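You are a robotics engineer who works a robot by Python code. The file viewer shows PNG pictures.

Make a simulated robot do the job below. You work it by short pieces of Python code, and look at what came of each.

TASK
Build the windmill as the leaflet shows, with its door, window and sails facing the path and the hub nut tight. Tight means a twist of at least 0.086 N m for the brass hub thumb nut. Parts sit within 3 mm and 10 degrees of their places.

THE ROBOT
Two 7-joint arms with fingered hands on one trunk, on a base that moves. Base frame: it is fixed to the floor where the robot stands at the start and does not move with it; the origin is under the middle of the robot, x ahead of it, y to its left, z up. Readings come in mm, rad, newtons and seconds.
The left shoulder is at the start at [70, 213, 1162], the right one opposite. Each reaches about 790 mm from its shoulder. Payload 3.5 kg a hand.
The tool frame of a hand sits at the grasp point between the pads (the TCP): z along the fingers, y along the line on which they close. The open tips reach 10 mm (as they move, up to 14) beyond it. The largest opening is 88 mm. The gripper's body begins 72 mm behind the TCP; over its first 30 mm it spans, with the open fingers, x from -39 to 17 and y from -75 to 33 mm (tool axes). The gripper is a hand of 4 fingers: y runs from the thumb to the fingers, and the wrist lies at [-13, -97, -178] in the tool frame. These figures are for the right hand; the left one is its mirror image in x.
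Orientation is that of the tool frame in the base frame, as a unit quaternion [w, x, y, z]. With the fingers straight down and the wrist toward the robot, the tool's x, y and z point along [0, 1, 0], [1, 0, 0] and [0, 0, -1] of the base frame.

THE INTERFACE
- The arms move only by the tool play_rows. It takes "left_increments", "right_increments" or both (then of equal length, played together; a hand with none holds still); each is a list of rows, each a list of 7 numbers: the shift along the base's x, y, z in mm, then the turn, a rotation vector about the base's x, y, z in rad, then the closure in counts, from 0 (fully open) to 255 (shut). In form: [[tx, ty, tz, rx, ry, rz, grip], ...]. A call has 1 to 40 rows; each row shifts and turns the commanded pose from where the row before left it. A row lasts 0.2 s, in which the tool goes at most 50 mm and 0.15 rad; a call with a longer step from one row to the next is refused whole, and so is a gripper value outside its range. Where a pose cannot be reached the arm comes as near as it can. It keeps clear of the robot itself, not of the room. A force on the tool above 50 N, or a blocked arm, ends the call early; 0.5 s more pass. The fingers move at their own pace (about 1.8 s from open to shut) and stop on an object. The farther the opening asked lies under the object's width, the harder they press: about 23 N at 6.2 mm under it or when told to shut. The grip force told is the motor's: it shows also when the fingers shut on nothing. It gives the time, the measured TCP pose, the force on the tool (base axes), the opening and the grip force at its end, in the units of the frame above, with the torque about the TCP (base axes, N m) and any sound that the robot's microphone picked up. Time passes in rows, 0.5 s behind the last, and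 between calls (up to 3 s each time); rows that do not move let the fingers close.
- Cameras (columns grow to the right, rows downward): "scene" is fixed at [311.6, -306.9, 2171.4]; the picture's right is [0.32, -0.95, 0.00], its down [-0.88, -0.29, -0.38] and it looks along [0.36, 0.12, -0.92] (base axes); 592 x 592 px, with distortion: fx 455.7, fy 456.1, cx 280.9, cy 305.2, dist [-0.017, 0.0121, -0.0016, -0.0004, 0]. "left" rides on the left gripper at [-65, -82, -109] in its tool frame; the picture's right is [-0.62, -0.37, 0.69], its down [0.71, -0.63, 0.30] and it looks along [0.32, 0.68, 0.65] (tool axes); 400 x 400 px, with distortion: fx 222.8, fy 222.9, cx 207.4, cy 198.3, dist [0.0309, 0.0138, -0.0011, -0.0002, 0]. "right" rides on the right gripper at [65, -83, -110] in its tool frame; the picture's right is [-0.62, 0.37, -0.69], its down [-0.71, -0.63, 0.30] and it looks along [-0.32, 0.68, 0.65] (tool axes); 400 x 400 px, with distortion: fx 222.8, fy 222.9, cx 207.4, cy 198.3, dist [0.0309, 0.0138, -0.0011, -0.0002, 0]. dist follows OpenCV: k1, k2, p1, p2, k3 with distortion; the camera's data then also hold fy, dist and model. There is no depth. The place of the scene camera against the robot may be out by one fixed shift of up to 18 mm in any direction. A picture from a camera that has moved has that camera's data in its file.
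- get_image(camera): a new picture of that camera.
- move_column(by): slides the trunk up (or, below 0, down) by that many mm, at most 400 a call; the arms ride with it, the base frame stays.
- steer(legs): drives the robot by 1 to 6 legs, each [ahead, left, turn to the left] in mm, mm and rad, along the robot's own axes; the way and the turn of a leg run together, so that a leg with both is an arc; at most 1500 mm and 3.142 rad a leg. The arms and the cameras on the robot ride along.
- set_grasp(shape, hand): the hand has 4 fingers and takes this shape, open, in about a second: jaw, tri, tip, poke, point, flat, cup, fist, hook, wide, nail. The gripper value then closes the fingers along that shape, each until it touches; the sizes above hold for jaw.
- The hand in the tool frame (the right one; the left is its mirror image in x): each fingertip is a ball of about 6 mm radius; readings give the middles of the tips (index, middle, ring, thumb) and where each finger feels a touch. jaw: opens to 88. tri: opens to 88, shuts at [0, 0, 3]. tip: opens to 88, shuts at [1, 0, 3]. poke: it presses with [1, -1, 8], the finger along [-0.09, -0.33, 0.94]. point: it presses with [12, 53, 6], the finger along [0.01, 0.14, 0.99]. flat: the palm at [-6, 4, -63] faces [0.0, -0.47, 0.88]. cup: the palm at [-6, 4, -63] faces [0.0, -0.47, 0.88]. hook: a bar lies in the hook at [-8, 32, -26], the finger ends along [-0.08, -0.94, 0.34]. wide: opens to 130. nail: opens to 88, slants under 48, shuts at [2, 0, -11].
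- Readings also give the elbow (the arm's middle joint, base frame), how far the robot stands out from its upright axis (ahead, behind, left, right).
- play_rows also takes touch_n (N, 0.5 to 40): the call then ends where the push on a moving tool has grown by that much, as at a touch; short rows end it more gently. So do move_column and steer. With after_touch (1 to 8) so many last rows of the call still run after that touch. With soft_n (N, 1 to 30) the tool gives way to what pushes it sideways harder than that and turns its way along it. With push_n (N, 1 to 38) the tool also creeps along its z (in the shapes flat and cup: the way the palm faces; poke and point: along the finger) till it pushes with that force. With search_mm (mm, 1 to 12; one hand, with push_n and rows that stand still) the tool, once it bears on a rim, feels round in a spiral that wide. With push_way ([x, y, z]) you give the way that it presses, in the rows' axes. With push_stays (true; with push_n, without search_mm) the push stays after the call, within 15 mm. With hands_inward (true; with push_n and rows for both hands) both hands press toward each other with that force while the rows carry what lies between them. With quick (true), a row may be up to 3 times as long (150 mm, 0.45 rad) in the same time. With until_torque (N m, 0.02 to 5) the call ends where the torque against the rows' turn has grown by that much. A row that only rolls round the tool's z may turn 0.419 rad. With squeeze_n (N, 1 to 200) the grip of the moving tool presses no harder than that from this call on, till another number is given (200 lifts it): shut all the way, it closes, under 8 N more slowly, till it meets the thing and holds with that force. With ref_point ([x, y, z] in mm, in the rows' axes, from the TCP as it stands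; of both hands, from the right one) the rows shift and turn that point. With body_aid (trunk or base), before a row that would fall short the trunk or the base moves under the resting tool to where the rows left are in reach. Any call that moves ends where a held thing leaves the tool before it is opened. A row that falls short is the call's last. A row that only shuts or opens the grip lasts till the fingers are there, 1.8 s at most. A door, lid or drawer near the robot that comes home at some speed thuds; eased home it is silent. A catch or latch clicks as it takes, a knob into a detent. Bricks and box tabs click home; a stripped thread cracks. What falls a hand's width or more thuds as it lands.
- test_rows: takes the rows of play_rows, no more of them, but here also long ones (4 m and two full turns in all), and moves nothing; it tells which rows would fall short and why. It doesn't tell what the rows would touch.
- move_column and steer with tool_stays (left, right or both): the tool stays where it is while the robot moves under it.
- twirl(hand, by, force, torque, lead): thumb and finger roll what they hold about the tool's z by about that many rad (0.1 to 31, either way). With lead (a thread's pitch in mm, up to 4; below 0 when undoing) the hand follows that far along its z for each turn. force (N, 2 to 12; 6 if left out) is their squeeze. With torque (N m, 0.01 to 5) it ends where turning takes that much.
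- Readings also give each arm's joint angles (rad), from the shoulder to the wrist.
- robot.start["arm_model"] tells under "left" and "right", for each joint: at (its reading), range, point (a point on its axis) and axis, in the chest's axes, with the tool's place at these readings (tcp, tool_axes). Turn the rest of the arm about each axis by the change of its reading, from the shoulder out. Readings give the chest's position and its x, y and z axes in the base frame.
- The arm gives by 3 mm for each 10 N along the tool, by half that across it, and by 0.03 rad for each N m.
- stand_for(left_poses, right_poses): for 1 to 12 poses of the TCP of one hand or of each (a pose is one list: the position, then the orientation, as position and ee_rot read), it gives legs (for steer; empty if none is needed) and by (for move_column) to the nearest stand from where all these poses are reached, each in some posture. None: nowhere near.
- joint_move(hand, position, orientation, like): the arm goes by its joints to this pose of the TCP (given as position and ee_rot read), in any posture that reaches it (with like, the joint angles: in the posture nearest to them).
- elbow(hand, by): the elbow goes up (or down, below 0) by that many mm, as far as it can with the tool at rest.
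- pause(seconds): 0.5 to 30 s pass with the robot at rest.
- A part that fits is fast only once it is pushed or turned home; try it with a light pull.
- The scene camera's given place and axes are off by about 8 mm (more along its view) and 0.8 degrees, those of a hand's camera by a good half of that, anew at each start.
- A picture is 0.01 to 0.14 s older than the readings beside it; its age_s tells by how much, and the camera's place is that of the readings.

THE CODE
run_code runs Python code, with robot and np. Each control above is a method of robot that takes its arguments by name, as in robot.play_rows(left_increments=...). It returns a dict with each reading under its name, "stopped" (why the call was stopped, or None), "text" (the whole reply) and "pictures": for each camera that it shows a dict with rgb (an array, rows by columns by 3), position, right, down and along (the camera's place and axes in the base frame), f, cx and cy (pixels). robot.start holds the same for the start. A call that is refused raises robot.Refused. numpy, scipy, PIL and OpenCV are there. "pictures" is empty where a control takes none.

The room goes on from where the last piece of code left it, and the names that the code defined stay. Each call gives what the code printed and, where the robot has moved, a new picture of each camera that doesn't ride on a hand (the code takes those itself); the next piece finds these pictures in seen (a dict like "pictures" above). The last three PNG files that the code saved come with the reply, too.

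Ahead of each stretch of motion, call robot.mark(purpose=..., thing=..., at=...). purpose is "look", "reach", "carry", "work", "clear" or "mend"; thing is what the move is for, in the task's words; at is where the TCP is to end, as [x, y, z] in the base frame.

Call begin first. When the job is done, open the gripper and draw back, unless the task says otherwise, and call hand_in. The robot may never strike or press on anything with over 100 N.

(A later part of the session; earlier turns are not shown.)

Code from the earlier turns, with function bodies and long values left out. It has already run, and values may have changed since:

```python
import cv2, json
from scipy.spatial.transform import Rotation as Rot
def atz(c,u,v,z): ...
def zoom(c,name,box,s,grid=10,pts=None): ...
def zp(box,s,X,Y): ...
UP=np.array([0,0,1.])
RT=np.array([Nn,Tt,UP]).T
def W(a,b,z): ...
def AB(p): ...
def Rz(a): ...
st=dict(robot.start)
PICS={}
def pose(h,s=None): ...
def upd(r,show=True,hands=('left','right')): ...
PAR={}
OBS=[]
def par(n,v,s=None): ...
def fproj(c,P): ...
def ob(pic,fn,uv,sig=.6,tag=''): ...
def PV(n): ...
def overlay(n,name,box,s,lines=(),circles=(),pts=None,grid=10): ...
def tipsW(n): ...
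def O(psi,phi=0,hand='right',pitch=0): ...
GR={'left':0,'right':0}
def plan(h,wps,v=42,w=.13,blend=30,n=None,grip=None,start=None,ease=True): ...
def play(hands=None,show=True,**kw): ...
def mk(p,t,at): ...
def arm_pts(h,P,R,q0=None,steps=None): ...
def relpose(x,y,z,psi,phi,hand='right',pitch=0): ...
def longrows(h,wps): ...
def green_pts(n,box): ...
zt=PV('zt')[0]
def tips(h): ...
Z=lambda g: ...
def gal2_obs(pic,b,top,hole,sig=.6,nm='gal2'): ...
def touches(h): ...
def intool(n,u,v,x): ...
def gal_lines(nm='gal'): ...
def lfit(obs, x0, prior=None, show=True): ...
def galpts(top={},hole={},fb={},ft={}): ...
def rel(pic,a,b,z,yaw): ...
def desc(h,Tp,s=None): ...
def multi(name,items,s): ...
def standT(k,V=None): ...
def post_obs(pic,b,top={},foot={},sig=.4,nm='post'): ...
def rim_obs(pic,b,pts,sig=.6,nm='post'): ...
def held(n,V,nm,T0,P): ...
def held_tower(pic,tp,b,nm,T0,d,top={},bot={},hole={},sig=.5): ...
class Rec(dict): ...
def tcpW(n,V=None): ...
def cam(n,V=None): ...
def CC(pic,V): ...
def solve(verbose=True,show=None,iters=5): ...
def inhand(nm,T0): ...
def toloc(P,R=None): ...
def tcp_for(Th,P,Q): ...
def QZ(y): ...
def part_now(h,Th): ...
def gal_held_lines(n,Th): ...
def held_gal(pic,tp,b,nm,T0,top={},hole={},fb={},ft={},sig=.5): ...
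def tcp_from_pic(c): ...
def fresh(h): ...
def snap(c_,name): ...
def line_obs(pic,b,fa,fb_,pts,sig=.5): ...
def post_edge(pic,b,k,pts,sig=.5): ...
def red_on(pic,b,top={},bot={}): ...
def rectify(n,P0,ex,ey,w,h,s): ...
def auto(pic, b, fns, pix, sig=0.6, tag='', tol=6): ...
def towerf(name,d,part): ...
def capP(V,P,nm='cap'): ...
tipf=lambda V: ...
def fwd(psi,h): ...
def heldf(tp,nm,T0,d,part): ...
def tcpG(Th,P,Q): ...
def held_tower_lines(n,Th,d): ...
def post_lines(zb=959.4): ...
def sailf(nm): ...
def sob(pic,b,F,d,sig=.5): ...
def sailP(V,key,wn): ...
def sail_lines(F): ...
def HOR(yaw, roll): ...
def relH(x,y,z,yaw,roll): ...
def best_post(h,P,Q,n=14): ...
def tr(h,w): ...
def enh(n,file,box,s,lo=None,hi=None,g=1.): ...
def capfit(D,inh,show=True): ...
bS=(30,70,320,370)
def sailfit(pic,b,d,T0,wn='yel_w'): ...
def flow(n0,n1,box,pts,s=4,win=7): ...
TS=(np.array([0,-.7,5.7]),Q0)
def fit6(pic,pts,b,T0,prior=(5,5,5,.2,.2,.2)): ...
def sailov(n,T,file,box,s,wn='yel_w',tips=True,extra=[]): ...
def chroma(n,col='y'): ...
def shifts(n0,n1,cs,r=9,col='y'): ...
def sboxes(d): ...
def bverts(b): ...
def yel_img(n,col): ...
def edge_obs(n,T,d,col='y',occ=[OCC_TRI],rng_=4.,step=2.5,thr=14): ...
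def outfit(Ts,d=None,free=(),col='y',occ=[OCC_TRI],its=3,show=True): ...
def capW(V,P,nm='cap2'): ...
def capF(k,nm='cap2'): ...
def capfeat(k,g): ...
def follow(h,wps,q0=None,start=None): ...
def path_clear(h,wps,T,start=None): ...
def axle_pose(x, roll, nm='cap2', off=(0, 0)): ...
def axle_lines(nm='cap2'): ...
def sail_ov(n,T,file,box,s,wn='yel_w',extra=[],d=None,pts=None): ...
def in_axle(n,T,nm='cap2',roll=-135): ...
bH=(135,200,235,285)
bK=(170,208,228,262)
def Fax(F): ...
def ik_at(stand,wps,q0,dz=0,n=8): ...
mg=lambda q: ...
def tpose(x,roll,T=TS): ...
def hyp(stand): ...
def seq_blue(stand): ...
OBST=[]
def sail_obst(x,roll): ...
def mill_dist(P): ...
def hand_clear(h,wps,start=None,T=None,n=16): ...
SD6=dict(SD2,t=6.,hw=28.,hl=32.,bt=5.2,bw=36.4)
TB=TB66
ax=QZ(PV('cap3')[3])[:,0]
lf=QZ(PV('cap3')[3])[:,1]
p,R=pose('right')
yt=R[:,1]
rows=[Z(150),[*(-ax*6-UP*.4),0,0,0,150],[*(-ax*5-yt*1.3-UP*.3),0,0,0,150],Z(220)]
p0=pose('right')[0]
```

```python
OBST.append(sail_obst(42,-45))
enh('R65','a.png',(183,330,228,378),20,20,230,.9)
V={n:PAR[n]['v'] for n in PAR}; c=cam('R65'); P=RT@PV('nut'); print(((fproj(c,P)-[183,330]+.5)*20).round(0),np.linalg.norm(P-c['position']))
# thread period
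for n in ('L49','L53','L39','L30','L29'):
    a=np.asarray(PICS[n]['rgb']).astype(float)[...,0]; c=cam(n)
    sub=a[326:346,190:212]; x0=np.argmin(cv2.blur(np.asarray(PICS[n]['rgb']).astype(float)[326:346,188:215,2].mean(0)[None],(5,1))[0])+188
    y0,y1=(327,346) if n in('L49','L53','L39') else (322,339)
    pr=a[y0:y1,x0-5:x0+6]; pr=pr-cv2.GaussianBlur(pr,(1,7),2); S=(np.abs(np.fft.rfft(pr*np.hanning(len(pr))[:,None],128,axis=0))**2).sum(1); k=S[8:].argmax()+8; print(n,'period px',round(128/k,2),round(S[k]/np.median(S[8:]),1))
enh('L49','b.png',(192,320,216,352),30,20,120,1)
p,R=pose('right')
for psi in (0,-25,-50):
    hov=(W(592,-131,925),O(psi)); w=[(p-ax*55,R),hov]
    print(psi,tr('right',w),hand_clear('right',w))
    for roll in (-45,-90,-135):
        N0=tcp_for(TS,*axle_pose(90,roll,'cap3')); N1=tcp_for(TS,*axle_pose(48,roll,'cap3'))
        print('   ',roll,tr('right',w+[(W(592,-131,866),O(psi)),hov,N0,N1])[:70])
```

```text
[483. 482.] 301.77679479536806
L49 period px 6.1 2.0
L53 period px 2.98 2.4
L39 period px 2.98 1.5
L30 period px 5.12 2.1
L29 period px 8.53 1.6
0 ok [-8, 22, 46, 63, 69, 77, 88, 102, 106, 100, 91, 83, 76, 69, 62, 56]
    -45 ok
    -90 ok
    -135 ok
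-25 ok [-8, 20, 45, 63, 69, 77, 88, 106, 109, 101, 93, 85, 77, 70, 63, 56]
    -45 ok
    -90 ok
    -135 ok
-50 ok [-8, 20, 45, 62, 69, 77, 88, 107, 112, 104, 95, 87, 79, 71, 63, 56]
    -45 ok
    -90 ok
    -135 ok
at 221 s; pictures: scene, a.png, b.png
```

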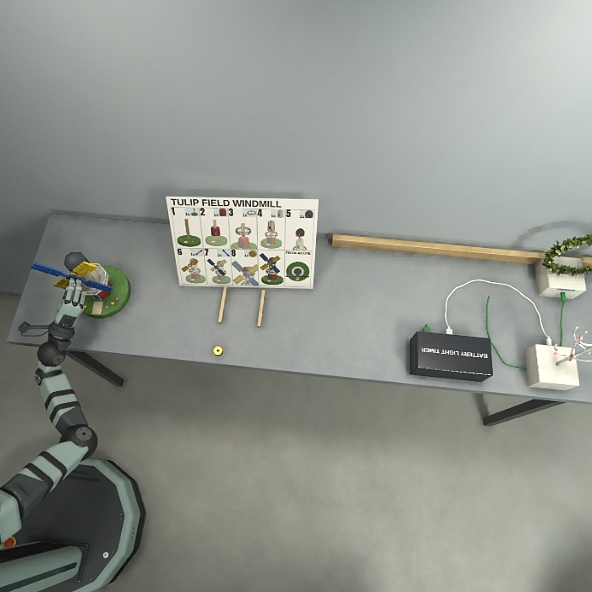

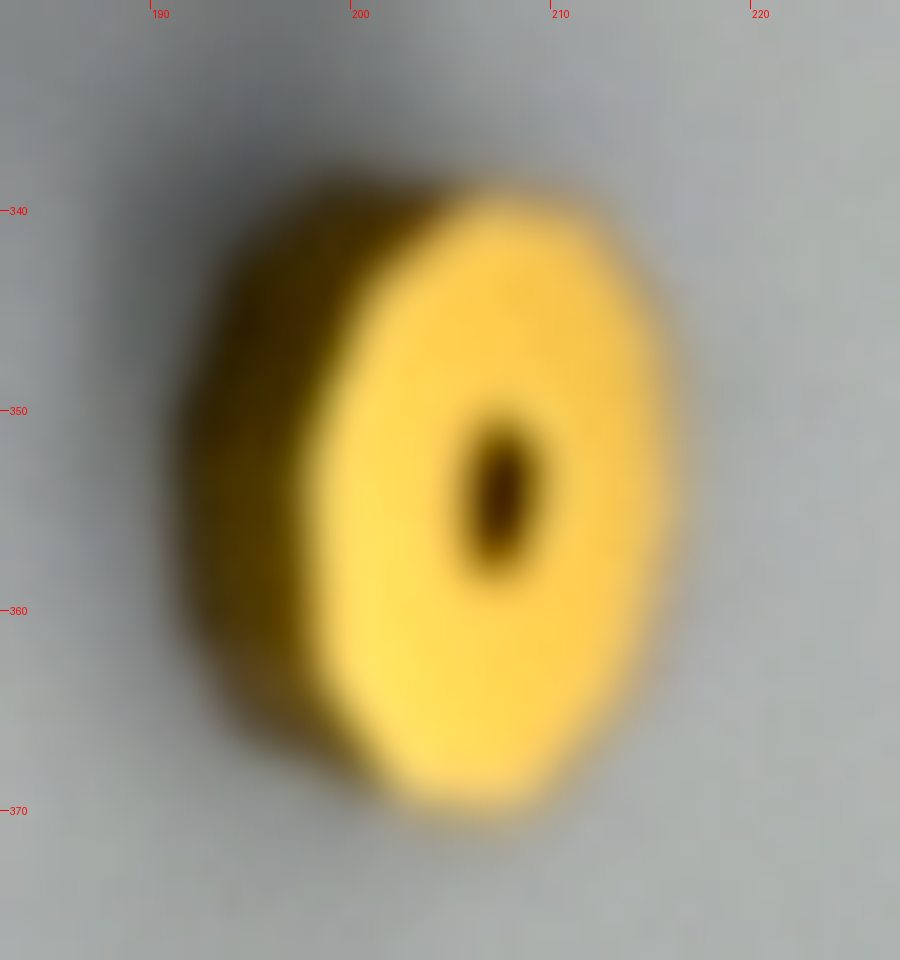

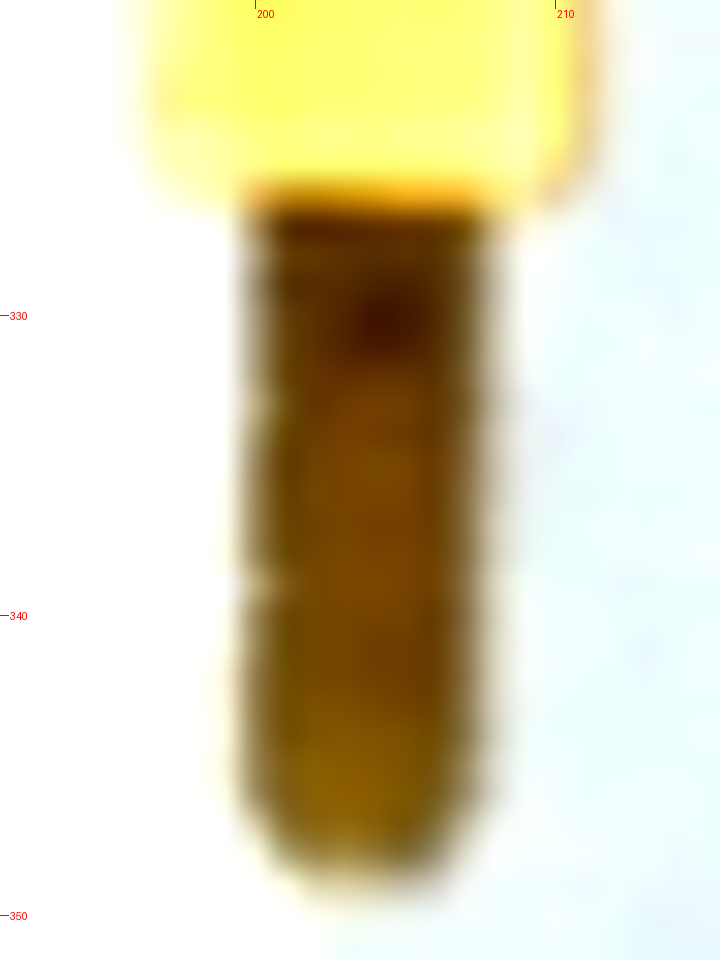

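```python
hov=(W(592,-131,915),O(-40)); w=[(p-ax*55,R),hov]; print(tr('right',w))
mk('reach','hub nut',hov[0])
play(right=plan('right',w,v=42,w=.13,blend=30,grip=135))
upd(robot.set_grasp(shape='tip',hand='right')); GR['right']=0
snap('right','R71'); snap('scene','S71'); zoom(PICS['R71'],'a.png',(0,0,400,400),2.5); print(st['right_fingertips'])
```

```text
ok
t 225.6 stopped: None | robot [-93.2, 448.4, 0.227] [ 10.1 457.9] chest z 1161.7
  right AB [ 592.1 -129.   916.2] F [-0.3 -0.2  0.1] T [0.05, -0.04, 0.02] w 40.5 gf 0.0 q [1.346, 1.026, 2.037, 0.777, 1.018, 0.476, -1.381]
  >> ["right joints allow a turn about the tool's z of: [0.873, -0.524]"]
t 226.5 stopped: None | robot [-93.2, 448.4, 0.227] [ 10.1 457.9] chest z 1161.7
  left AB [ 498.2  691.  1150.2] F [ 0.1 -0.2 -0.1] T [-0.02, -0.03, 0.05] w 67.7 gf 0.0 q [2.852, 0.421, 0.644, 1.958, 1.073, -0.304, 0.082]
  right AB [ 592.  -129.2  916. ] F [ 0.4 -0.4  0.4] T [0.01, 0.0, 0.03] w 82.1 gf 0.0 q [1.346, 1.026, 2.037, 0.777, 1.018, 0.476, -1.381]
[[-0.3, 47.4, 2.4], [-8.4, -2.2, -36.1], [-20.8, -6.5, -47.7], [-0.2, -49.8, 1.9]]
at 227 s; pictures: scene, a.png
```

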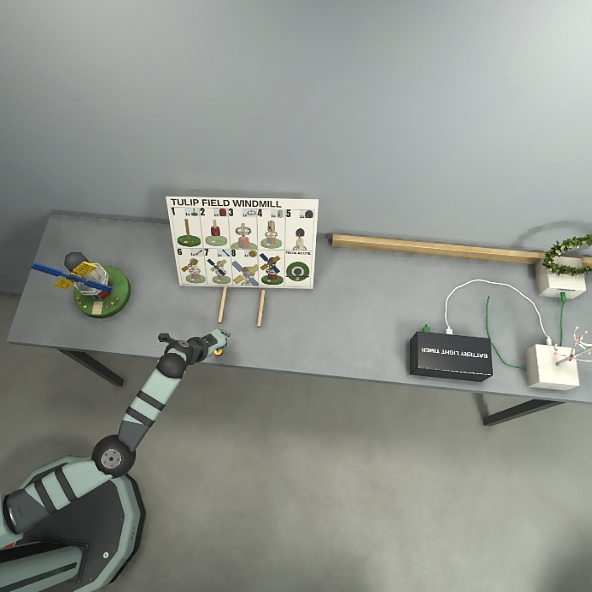

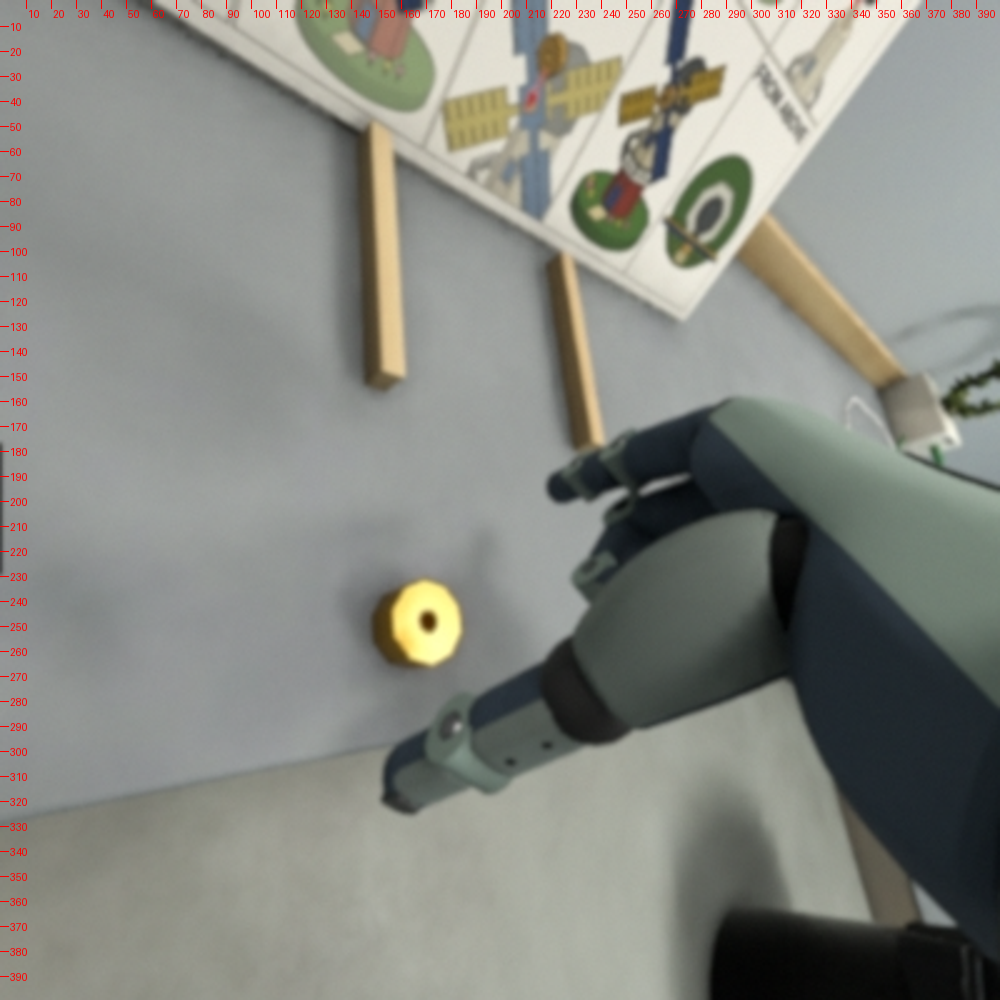

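```python
bN=(142,225,192,272); enh('R71','a.png',bN,20,20,255,1)
V={n:PAR[n]['v'] for n in PAR}; c=cam('R71'); P=RT@PV('nut'); print(((fproj(c,P)-bN[:2]+.5)*20).round(0))
print([(o[0],o[4]) for o in OBS if 'nut' in o[4]])
```

```text
[550. 463.]
[('R0', 'nut'), ('R15', 'nut'), ('R16', 'nut'), ('S1', 'nut'), ('L27', 'nut')]
at 227 s; pictures: a.png
```

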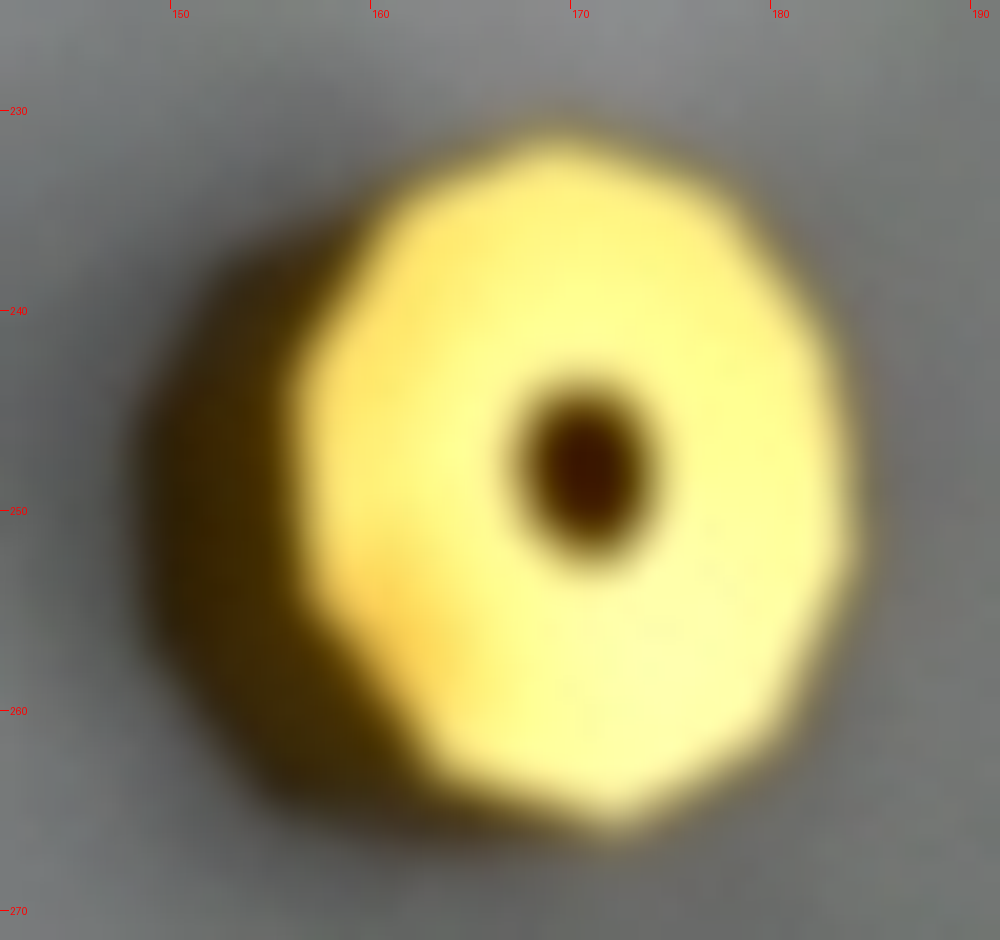

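```python
tv=[(558,120),(722,182),(830,342),(862,555),(778,745),(615,835),(432,785),(302,605),(287,380),(390,192)]
pts=np.array([AB(atz(c,*zp(bN,20,*u),871.5)) for u in tv]); cen=pts.mean(0); an=np.degrees(np.arctan2(*(pts-cen)[:,1::-1].T)); print(cen,np.linalg.norm(pts-cen,axis=1).round(1),an.round(0))
par('nut2',[cen[0],cen[1],an[0],14.3,11.5],[20,20,20,3,3])
def nutv(k,top): return lambda V:W(V['nut2'][0],V['nut2'][1],V['zt'][0]+(V['nut2'][4] if top else 0))+QZ(V['nut2'][2]-36*k)@np.array([V['nut2'][3],0,0])
for k,u in enumerate(tv): ob('R71',nutv(k,1),zp(bN,20,*u),.4,'nut2')
for k,u in {9:(228,255),8:(128,425),7:(140,650),6:(262,810)}.items(): ob('R71',nutv(k,0),zp(bN,20,*u),.6,'nut2b')
ntop=lambda V:W(V['nut2'][0],V['nut2'][1],V['zt'][0]+V['nut2'][4])
ob('R71',ntop,zp(bN,20,586,470),.3,'nut2c'); ob('R65',ntop,zp((183,330),20,502,497),.3,'nut2c')
solve(show=['nut2','nut','s9','p_R71','p_R65','zt'])
```

```text
[ 591.2 -132.7  871.5] [14.6 14.6 14.3 14.6 14.5 14.5 14.5 14.5 14.3 14.2] [   1.  -33.  -68. -105. -142. -178.  146.  110.   76.   38.]
nut2 [ 591.1 -132.     2.6   14.4   12.2] sd [1.5 1.3 0.5 0.1 0.5]
nut [ 591.5 -131.2  871.2] sd [0.9 0.8 1.4]
s9 [-0.3  0.2  0. ] sd [1.2 1.2 0.1]
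p_R71 [-0.    0.01  0.  ] [ 0.1  0.1 -0.1] sd [0.11 0.11 0.11] [0.6 0.6 0.7]
p_R65 [-0.01  0.   -0.  ] [-0.1 -0.1  0.1] sd [0.11 0.11 0.11] [0.6 0.6 0.6]
zt [860.1] sd [0.4]
rms 0.61 worst [('L9', 'gal3 top1', [-0.2, 1.6]), ('R15', 'post top0', [-0.8, -0.9]), ('L9', 'gal3 top4', [-1.2, -0.7]), ('L21', 'post top2', [0.7, -0.6]), ('L9', 'gal3 top5', [0.9, 0.6])]
at 227 s; pictures: none, as the robot has not moved
```

```python
na,nb,ny,nr,nt=PV('nut2'); psi=ny-54
Rn=O(psi); Pn=W(na,nb,zt+7.3+3.2)-Rn@np.array([.4,-.5,0])
print(tr('right',[toloc(Pn,Rn)]))
mk('reach','hub nut',toloc(Pn))
play(right=plan('right',[(Pn+UP*18,Rn),(Pn,Rn)],v=12,grip=135,blend=8,start=tcpW('R71')))
snap('right','R72'); print(st['right_fingertips'])
def nut_lines():
    V={n:PAR[n]['v'] for n in PAR}; return [[nutv(k,t)(V) for k in range(11)] for t in(0,1)]
bM=(160,190,250,290); overlay('R72','a.png',bM,11,lines=nut_lines(),circles=[(t,5.7) for t in tipsW('R72')[[0,3]]]); enh('R72','b.png',bM,11,10,240,.9)
```

```text
ok
t 230.5 stopped: None | robot [-93.2, 448.4, 0.227] [ 10.1 457.9] chest z 1161.7
  right AB [ 591.8 -132.6  869.5] F [ 0.7  0.1 -0.2] T [-0.01, -0.03, 0.0] w 41.9 gf 0.1 q [1.274, 0.956, 1.998, 0.709, 0.934, 0.562, -1.218]
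  >> ["right joints allow a turn about the tool's z of: [0.698, -0.698]"]
[[-0.3, 26.4, 2.9], [-7.0, -3.5, -40.2], [-20.8, -6.5, -47.7], [-0.5, -27.5, 2.2]]
at 230 s; pictures: scene, a.png, b.png
```

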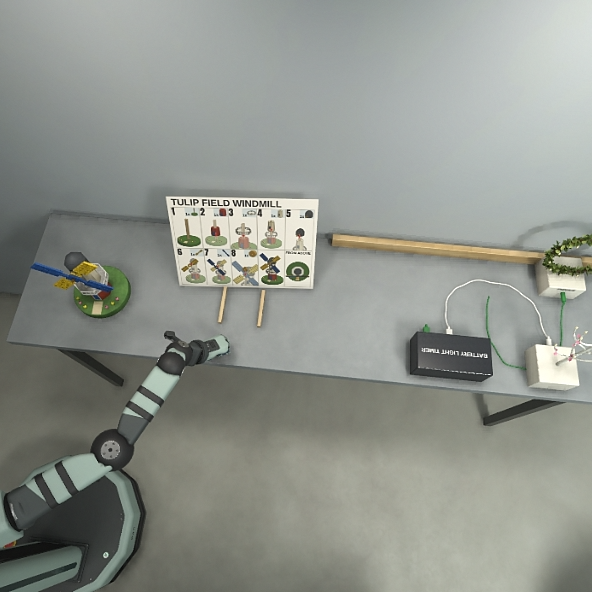

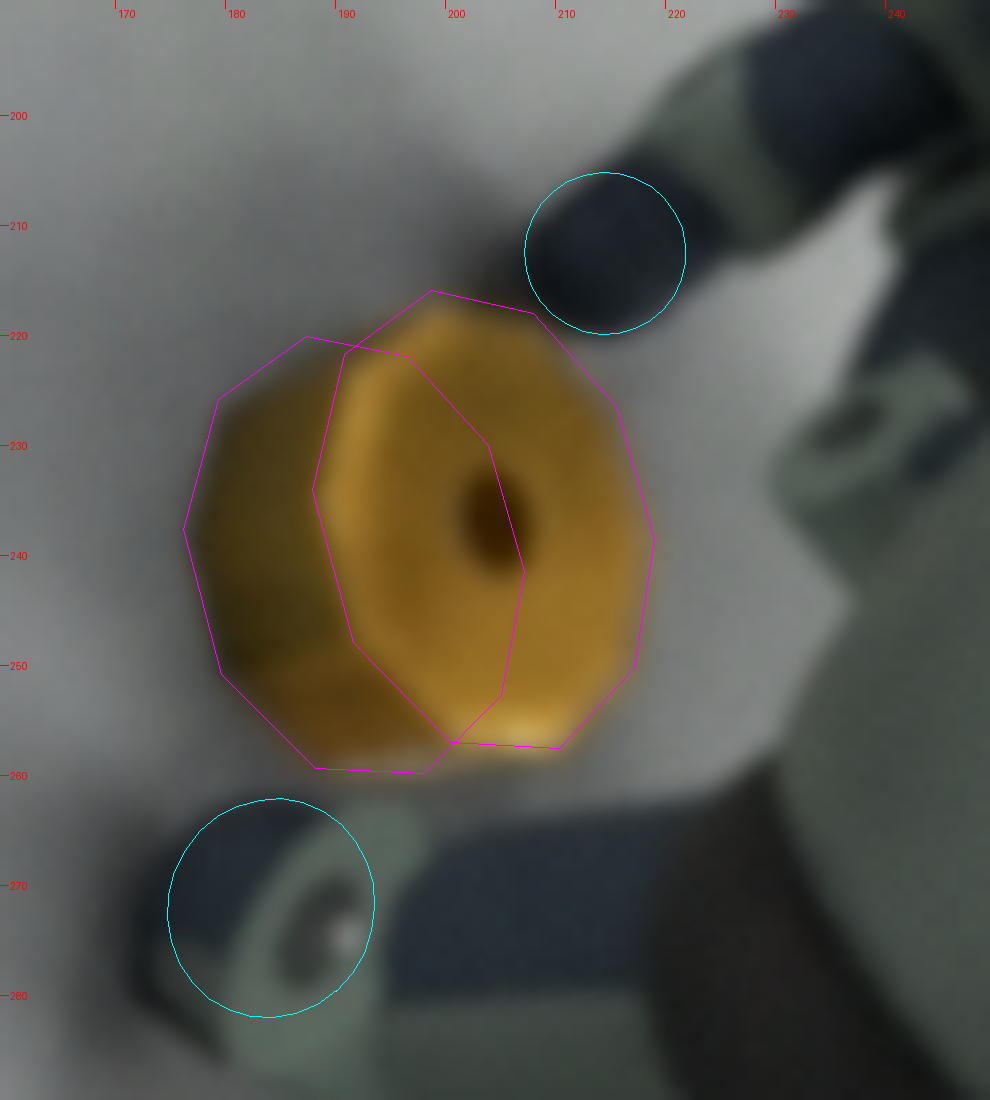

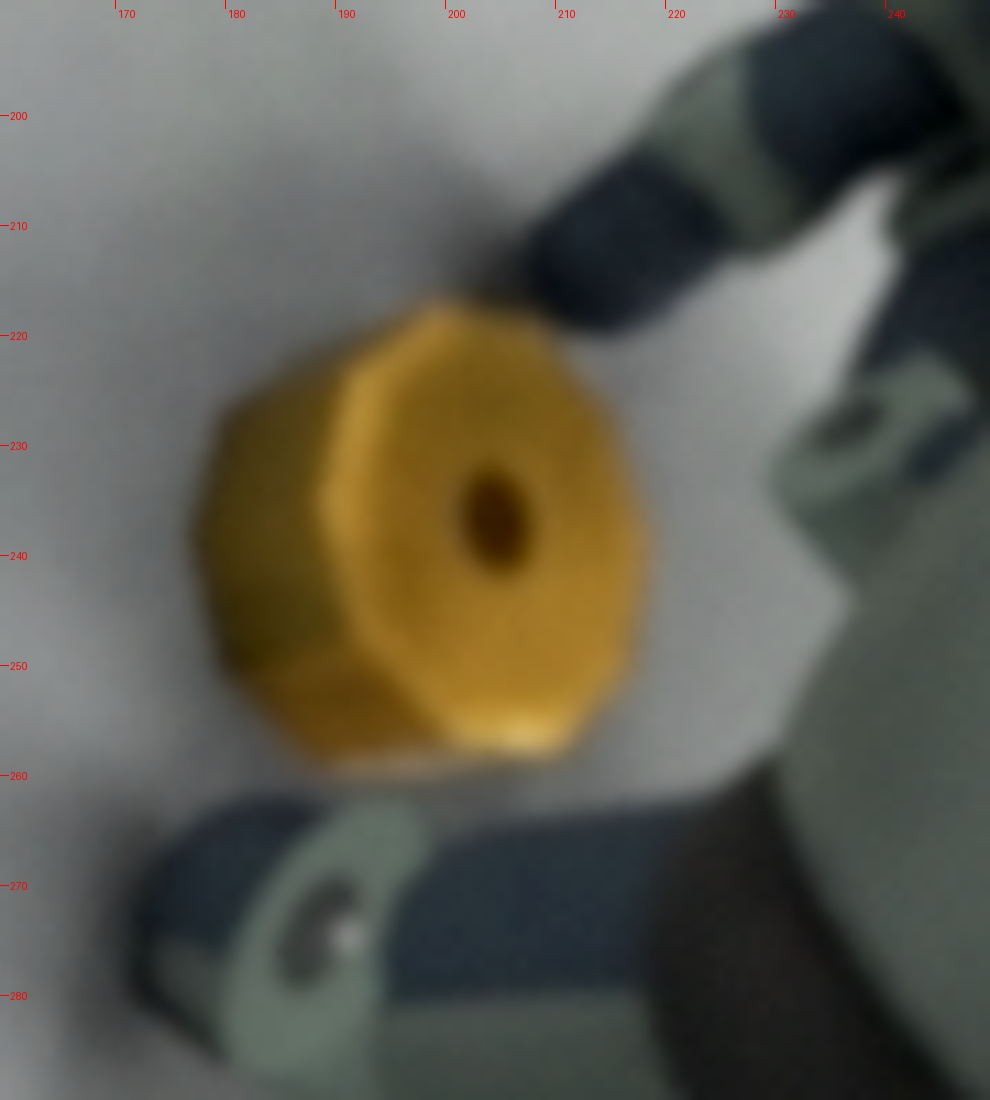

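```python
NF={(k,t):nutv(k,t) for k in range(10) for t in(0,1)}
auto('R72',(bM,11),{k:f for k,f in NF.items() if k[1]==1},[(435,297),(345,362),(317,495),(355,640),(452,745),(562,755),(633,675),(654,542),(612,410),(535,313)],sig=.5,tag='nut2')
auto('R72',(bM,11),{k:f for k,f in NF.items() if k[1]==0},[(225,408),(188,533),(224,678),(317,772)],sig=.6,tag='nut2')
ob('R72',ntop,zp(bM,11,497,523),.3,'nut2c')
solve(show=['nut2','p_R72','p_R71'])
p,R=tcpW('R72'); V={n:PAR[n]['v'] for n in PAR}; print('nut top centre in tool',(R.T@(ntop(V)-p)).round(2),'tcp above table',p[2]-zt)
```

```text
R72 [((0, 1), 0.7), ((9, 1), 0.7), ((8, 1), 0.6), ((7, 1), 0.3), ((6, 1), 0.3), ((5, 1), 0.6), ((4, 1), 0.6), ((3, 1), 0.3), ((2, 1), 0.5), ((1, 1), 0.1)]
R72 [((9, 0), 0.9), ((8, 0), 0.5), ((7, 0), 0.4), ((6, 0), 0.4)]
nut2 [ 591.  -132.1    2.5   14.3   12.2] sd [1.5 1.2 0.3 0.1 0.3]
p_R72 [-0.01 -0.    0.  ] [0.1 0.2 0.1] sd [0.11 0.11 0.11] [0.5 0.5 0.5]
p_R71 [-0.    0.01 -0.  ] [-0.  -0.  -0.1] sd [0.11 0.11 0.11] [0.5 0.5 0.6]
rms 0.61 worst [('L9', 'gal3 top1', [-0.2, 1.6]), ('R15', 'post top0', [-0.8, -0.9]), ('L9', 'gal3 top4', [-1.2, -0.7]), ('L21', 'post top2', [0.7, -0.6]), ('L9', 'gal3 top5', [0.9, 0.6])]
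nut top centre in tool [ 0.7 -0.8 -2.3] tcp above table 9.666110510999943
at 230 s; pictures: none, as the robot has not moved
```

```python
p,R=pose('right'); d=R@np.array([.6,0,-.6])
mk('carry','hub nut',p+UP*25)
play(right=[[*d,0,0,0,255],Z(255),Z(255)],squeeze_n=10)
snap('right','R73')
play(right=[[0,0,5,0,0,0,255],[0,0,10,0,0,0,255],[0,0,12,0,0,0,255]])
snap('right','R74'); print(st['right_fingertips']); enh('R73','a.png',bM,11,10,240,.9); enh('R74','b.png',bM,11,10,240,.9)
```

```text
t 232.6 stopped: None | robot [-93.2, 448.4, 0.227] [ 10.1 457.9] chest z 1161.7
  right AB [ 592.3 -132.5  869.6] F [ 0.   0.  -0.2] T [0.01, 0.0, 0.0] w 24.4 gf 9.9 q [1.276, 0.955, 1.998, 0.705, 0.932, 0.562, -1.22]
   right_touch [[1.1, 13.2, 2.7], None, None, [0.1, -13.2, 1.9]]
  >> ['left_mean force: [-0.03, 0.07, 0.01]', 'right_mean force: [-0.01, 0.03, 0.07]', 'right_touch: [[1.1, 13.2, 2.7], -, -, [0.1, -13.2, 1.9]]', "right joints allow a turn about the tool's z of: [0.698, -0.698]"]
t 233.7 stopped: None | robot [-93.2, 448.4, 0.227] [ 10.1 457.9] chest z 1161.7
  right AB [ 592.4 -131.7  897.9] F [-0.  -0.1 -0.7] T [0.01, -0.01, 0.0] w 24.2 gf 10.0 q [1.34, 0.969, 1.997, 0.723, 1.002, 0.585, -1.21]
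   right_touch [[0.3, 13.2, 2.7], None, None, [-0.6, -13.1, 1.7]]
  >> ['right_touch: [[0.3, 13.2, 2.7], -, -, [-0.6, -13.1, 1.7]]', "right joints allow a turn about the tool's z of: [0.698, -0.698]"]
[[1.2, 16.2, 3.3], [-6.3, -2.1, -49.3], [-21.1, -3.7, -54.6], [-0.4, -17.1, 2.3]]
at 234 s; pictures: scene, a.png, b.png
```

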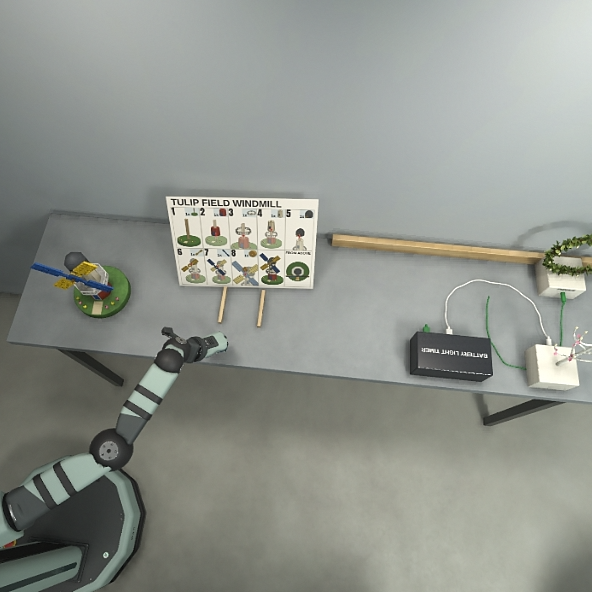

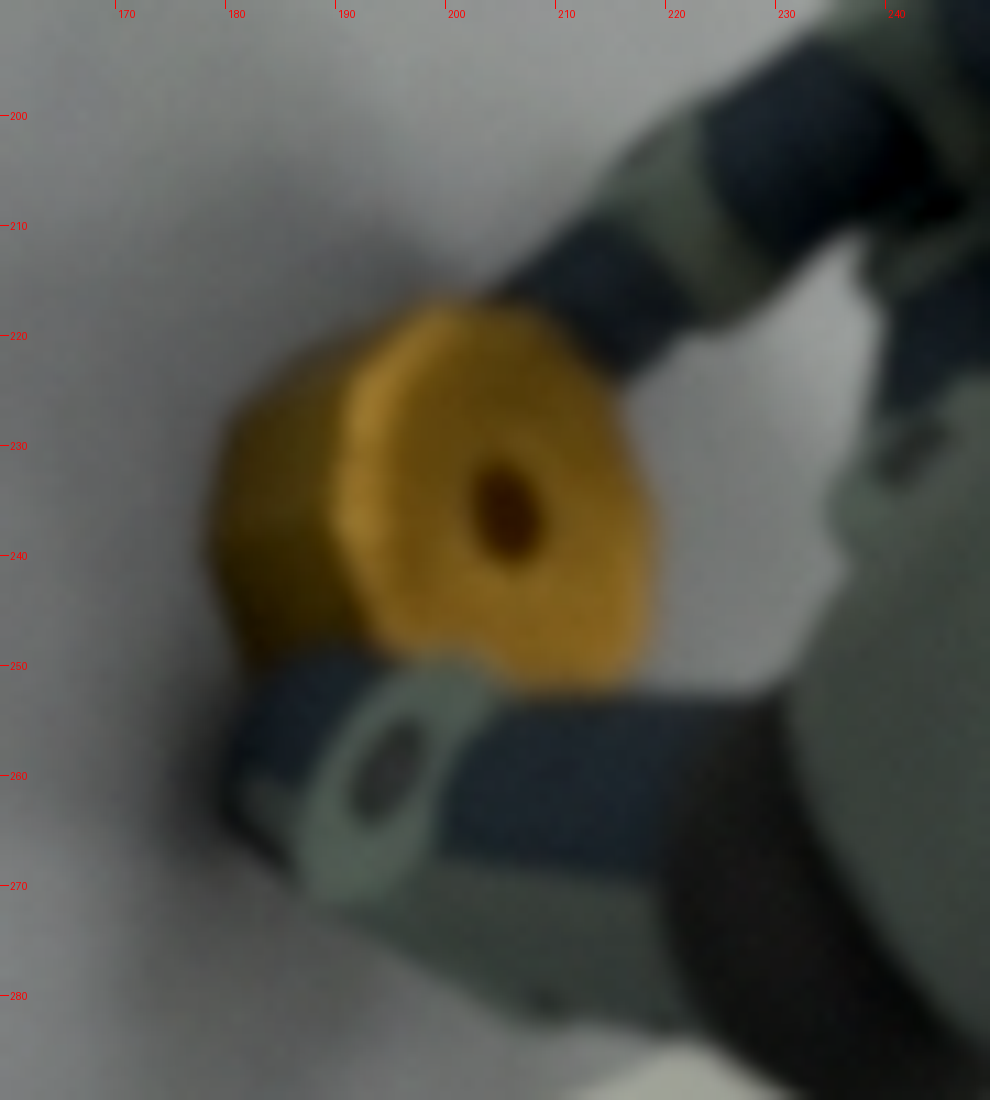

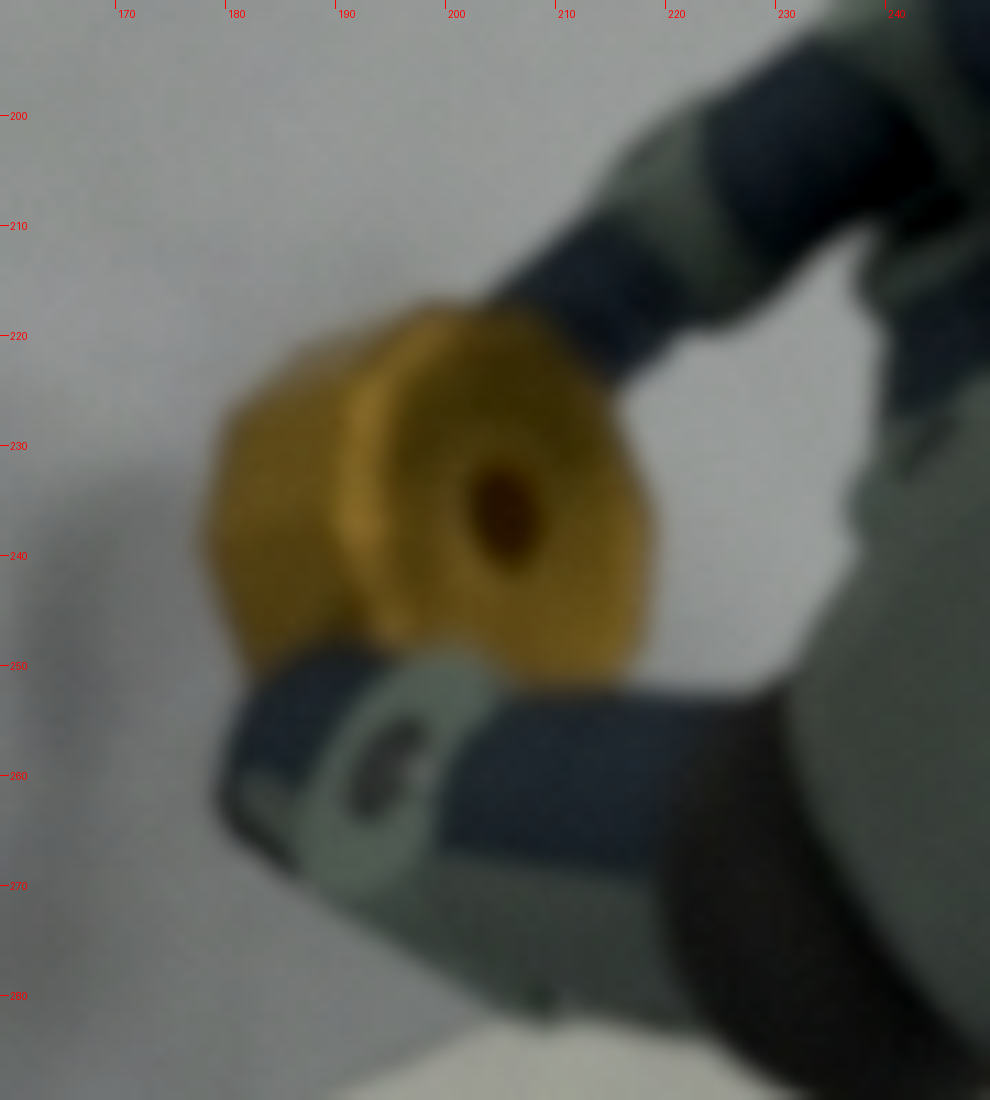

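```python
na,nb,ny,nr,nt=PV('nut2')
p,R=tcpW('R72'); TN0=(R.T@(W(na,nb,zt)-p),R.T@QZ(ny))
def NP(k,top): return Rz(np.radians(-36*k))@np.array([nr,0,0])+[0,0,nt*top]
def nutfit(pic,b,d,T0):
    T=fit6(pic,[((np.array([0,0,nt]) if k=='c' else NP(*k)),uv) for k,uv in d.items()],b,T0,(1.5,1.5,1.2,.2,.2,.3))
    print('underside centre',T[0].round(2),'axis (should be 0,0,-1) tilt deg',np.degrees(T[1][:2,2]).round(1)); return T
TN=nutfit('R74',(bM,11),{(0,1):(437,297),(9,1):(348,365),(8,1):(332,500),(7,1):(370,643),(3,1):(660,530),(1,1):(537,310),'c':(505,520),(9,0):(226,412),(8,0):(200,540)},TN0)
def nut_pose(x,roll,T,nm='cap3',off=(0,0)):
    # TCP pose with the nut's back face x mm before the post's axis and its axis on the axle
    V={n:PAR[n]['v'] for n in PAR}; R=RT@HOR(V[nm][3],roll); n=-T[1][:,2]; c=np.cross(n,[0,0,1.]); R=R@Rot.from_rotvec(c).as_matrix()
    return capW(V,[-x,off[0],V['cg'][2]+off[1]],nm)-R@T[0],R
p,R=pose('right')
for roll in (-45,-90,-135,-160,-180):
    N0=toloc(*nut_pose(88,roll,TN)); N1=toloc(*nut_pose(47,roll,TN))
    mid=(W(595,90,1020),Rot.from_rotvec(.6*Rot.from_matrix(N0[1]@R.T).as_rotvec()).as_matrix()@R)
    w=[(p+UP*40,R),mid,N0]; q,ok=follow('right',w+[N1])
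    print(roll,tr('right',w+[N1])[:60],ok,q.round(2),round(mg(q),2),min(hand_clear('right',w)),len(plan('right',w)))
```

```text
fit [-0.506  0.498  0.159  0.011  0.016  0.035] sd [0.523 0.712 0.803 0.021 0.022 0.015] res [[-0.2, -0.2], [0.5, -0.2], [-0.5, -0.1], [0.3, 0.5], [0.2, 0.2], [-0.2, 0.2], [0.0, -0.3], [0.1, -0.2], [-0.2, 0.1]]
underside centre [ 0.2 -0.3  9.8] axis (should be 0,0,-1) tilt deg [0.2 1.1]
-45 ok True [ 0.8  0.4  2.   1.3 -1.3  0.4 -1.9] 0.14 25 15
-90 ok True [1.5 0.6 1.4 1.6 0.5 1.7 0.7] 0.35 25 15
-135 ok True [1.9 0.4 1.1 1.6 1.3 0.8 2.2] 0.18 25 18
-160 ok True [1.6 0.6 1.8 1.6 1.3 0.8 2. ] 0.2 25 20
-180 ok True [1.5 0.7 1.9 1.6 1.1 0.7 2.1] 0.33 25 22
at 234 s; pictures: scene
```

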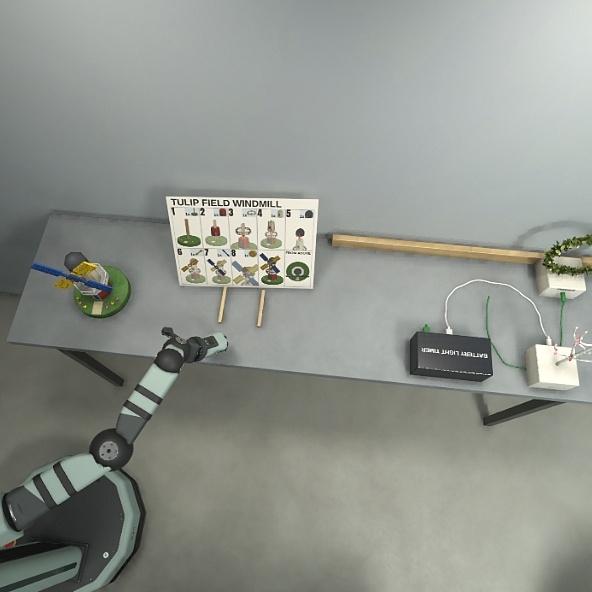

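```python
ROLL=-165
N0=toloc(*nut_pose(91,ROLL,TN)); mid=(W(592,90,1020),Rot.from_rotvec(.6*Rot.from_matrix(N0[1]@R.T).as_rotvec()).as_matrix()@R)
w=[(p+UP*40,R),mid,N0]; print(tr('right',w),hand_clear('right',w))
mk('carry','hub nut',N0[0])
play(right=plan('right',w,w=.13,blend=40))
snap('right','R75'); zoom(PICS['R75'],'a.png',(0,0,400,400),2.5)
bV=(120,195,240,300); overlay('R75','b.png',bV,10,lines=axle_lines('cap3')); enh('R75','c.png',bV,10,10,200,.8)
```

```text
ok [28, 68, 78, 85, 92, 99, 106, 113, 120, 121, 108, 93, 79, 62, 45, 28]
t 238.8 stopped: None | robot [-93.2, 448.4, 0.227] [ 10.1 457.9] chest z 1161.4
  right AB [ 641.   247.9 1061.4] F [ 0.  -0.4 -1.2] T [-0.02, -0.01, -0.03] w 24.7 gf 10.3 q [1.738, 0.754, 1.576, 1.852, 1.269, 0.719, 2.342]
   right_touch [[1.2, 12.9, 3.3], None, None, [0.4, -13.2, 2.6]]
  >> ['right_touch: [[1.2, 12.9, 3.3], -, -, [0.4, -13.2, 2.6]]', "right joints allow a turn about the tool's z of: [2.269, -1.396]"]
at 239 s; pictures: scene, a.png, b.png, c.png
```

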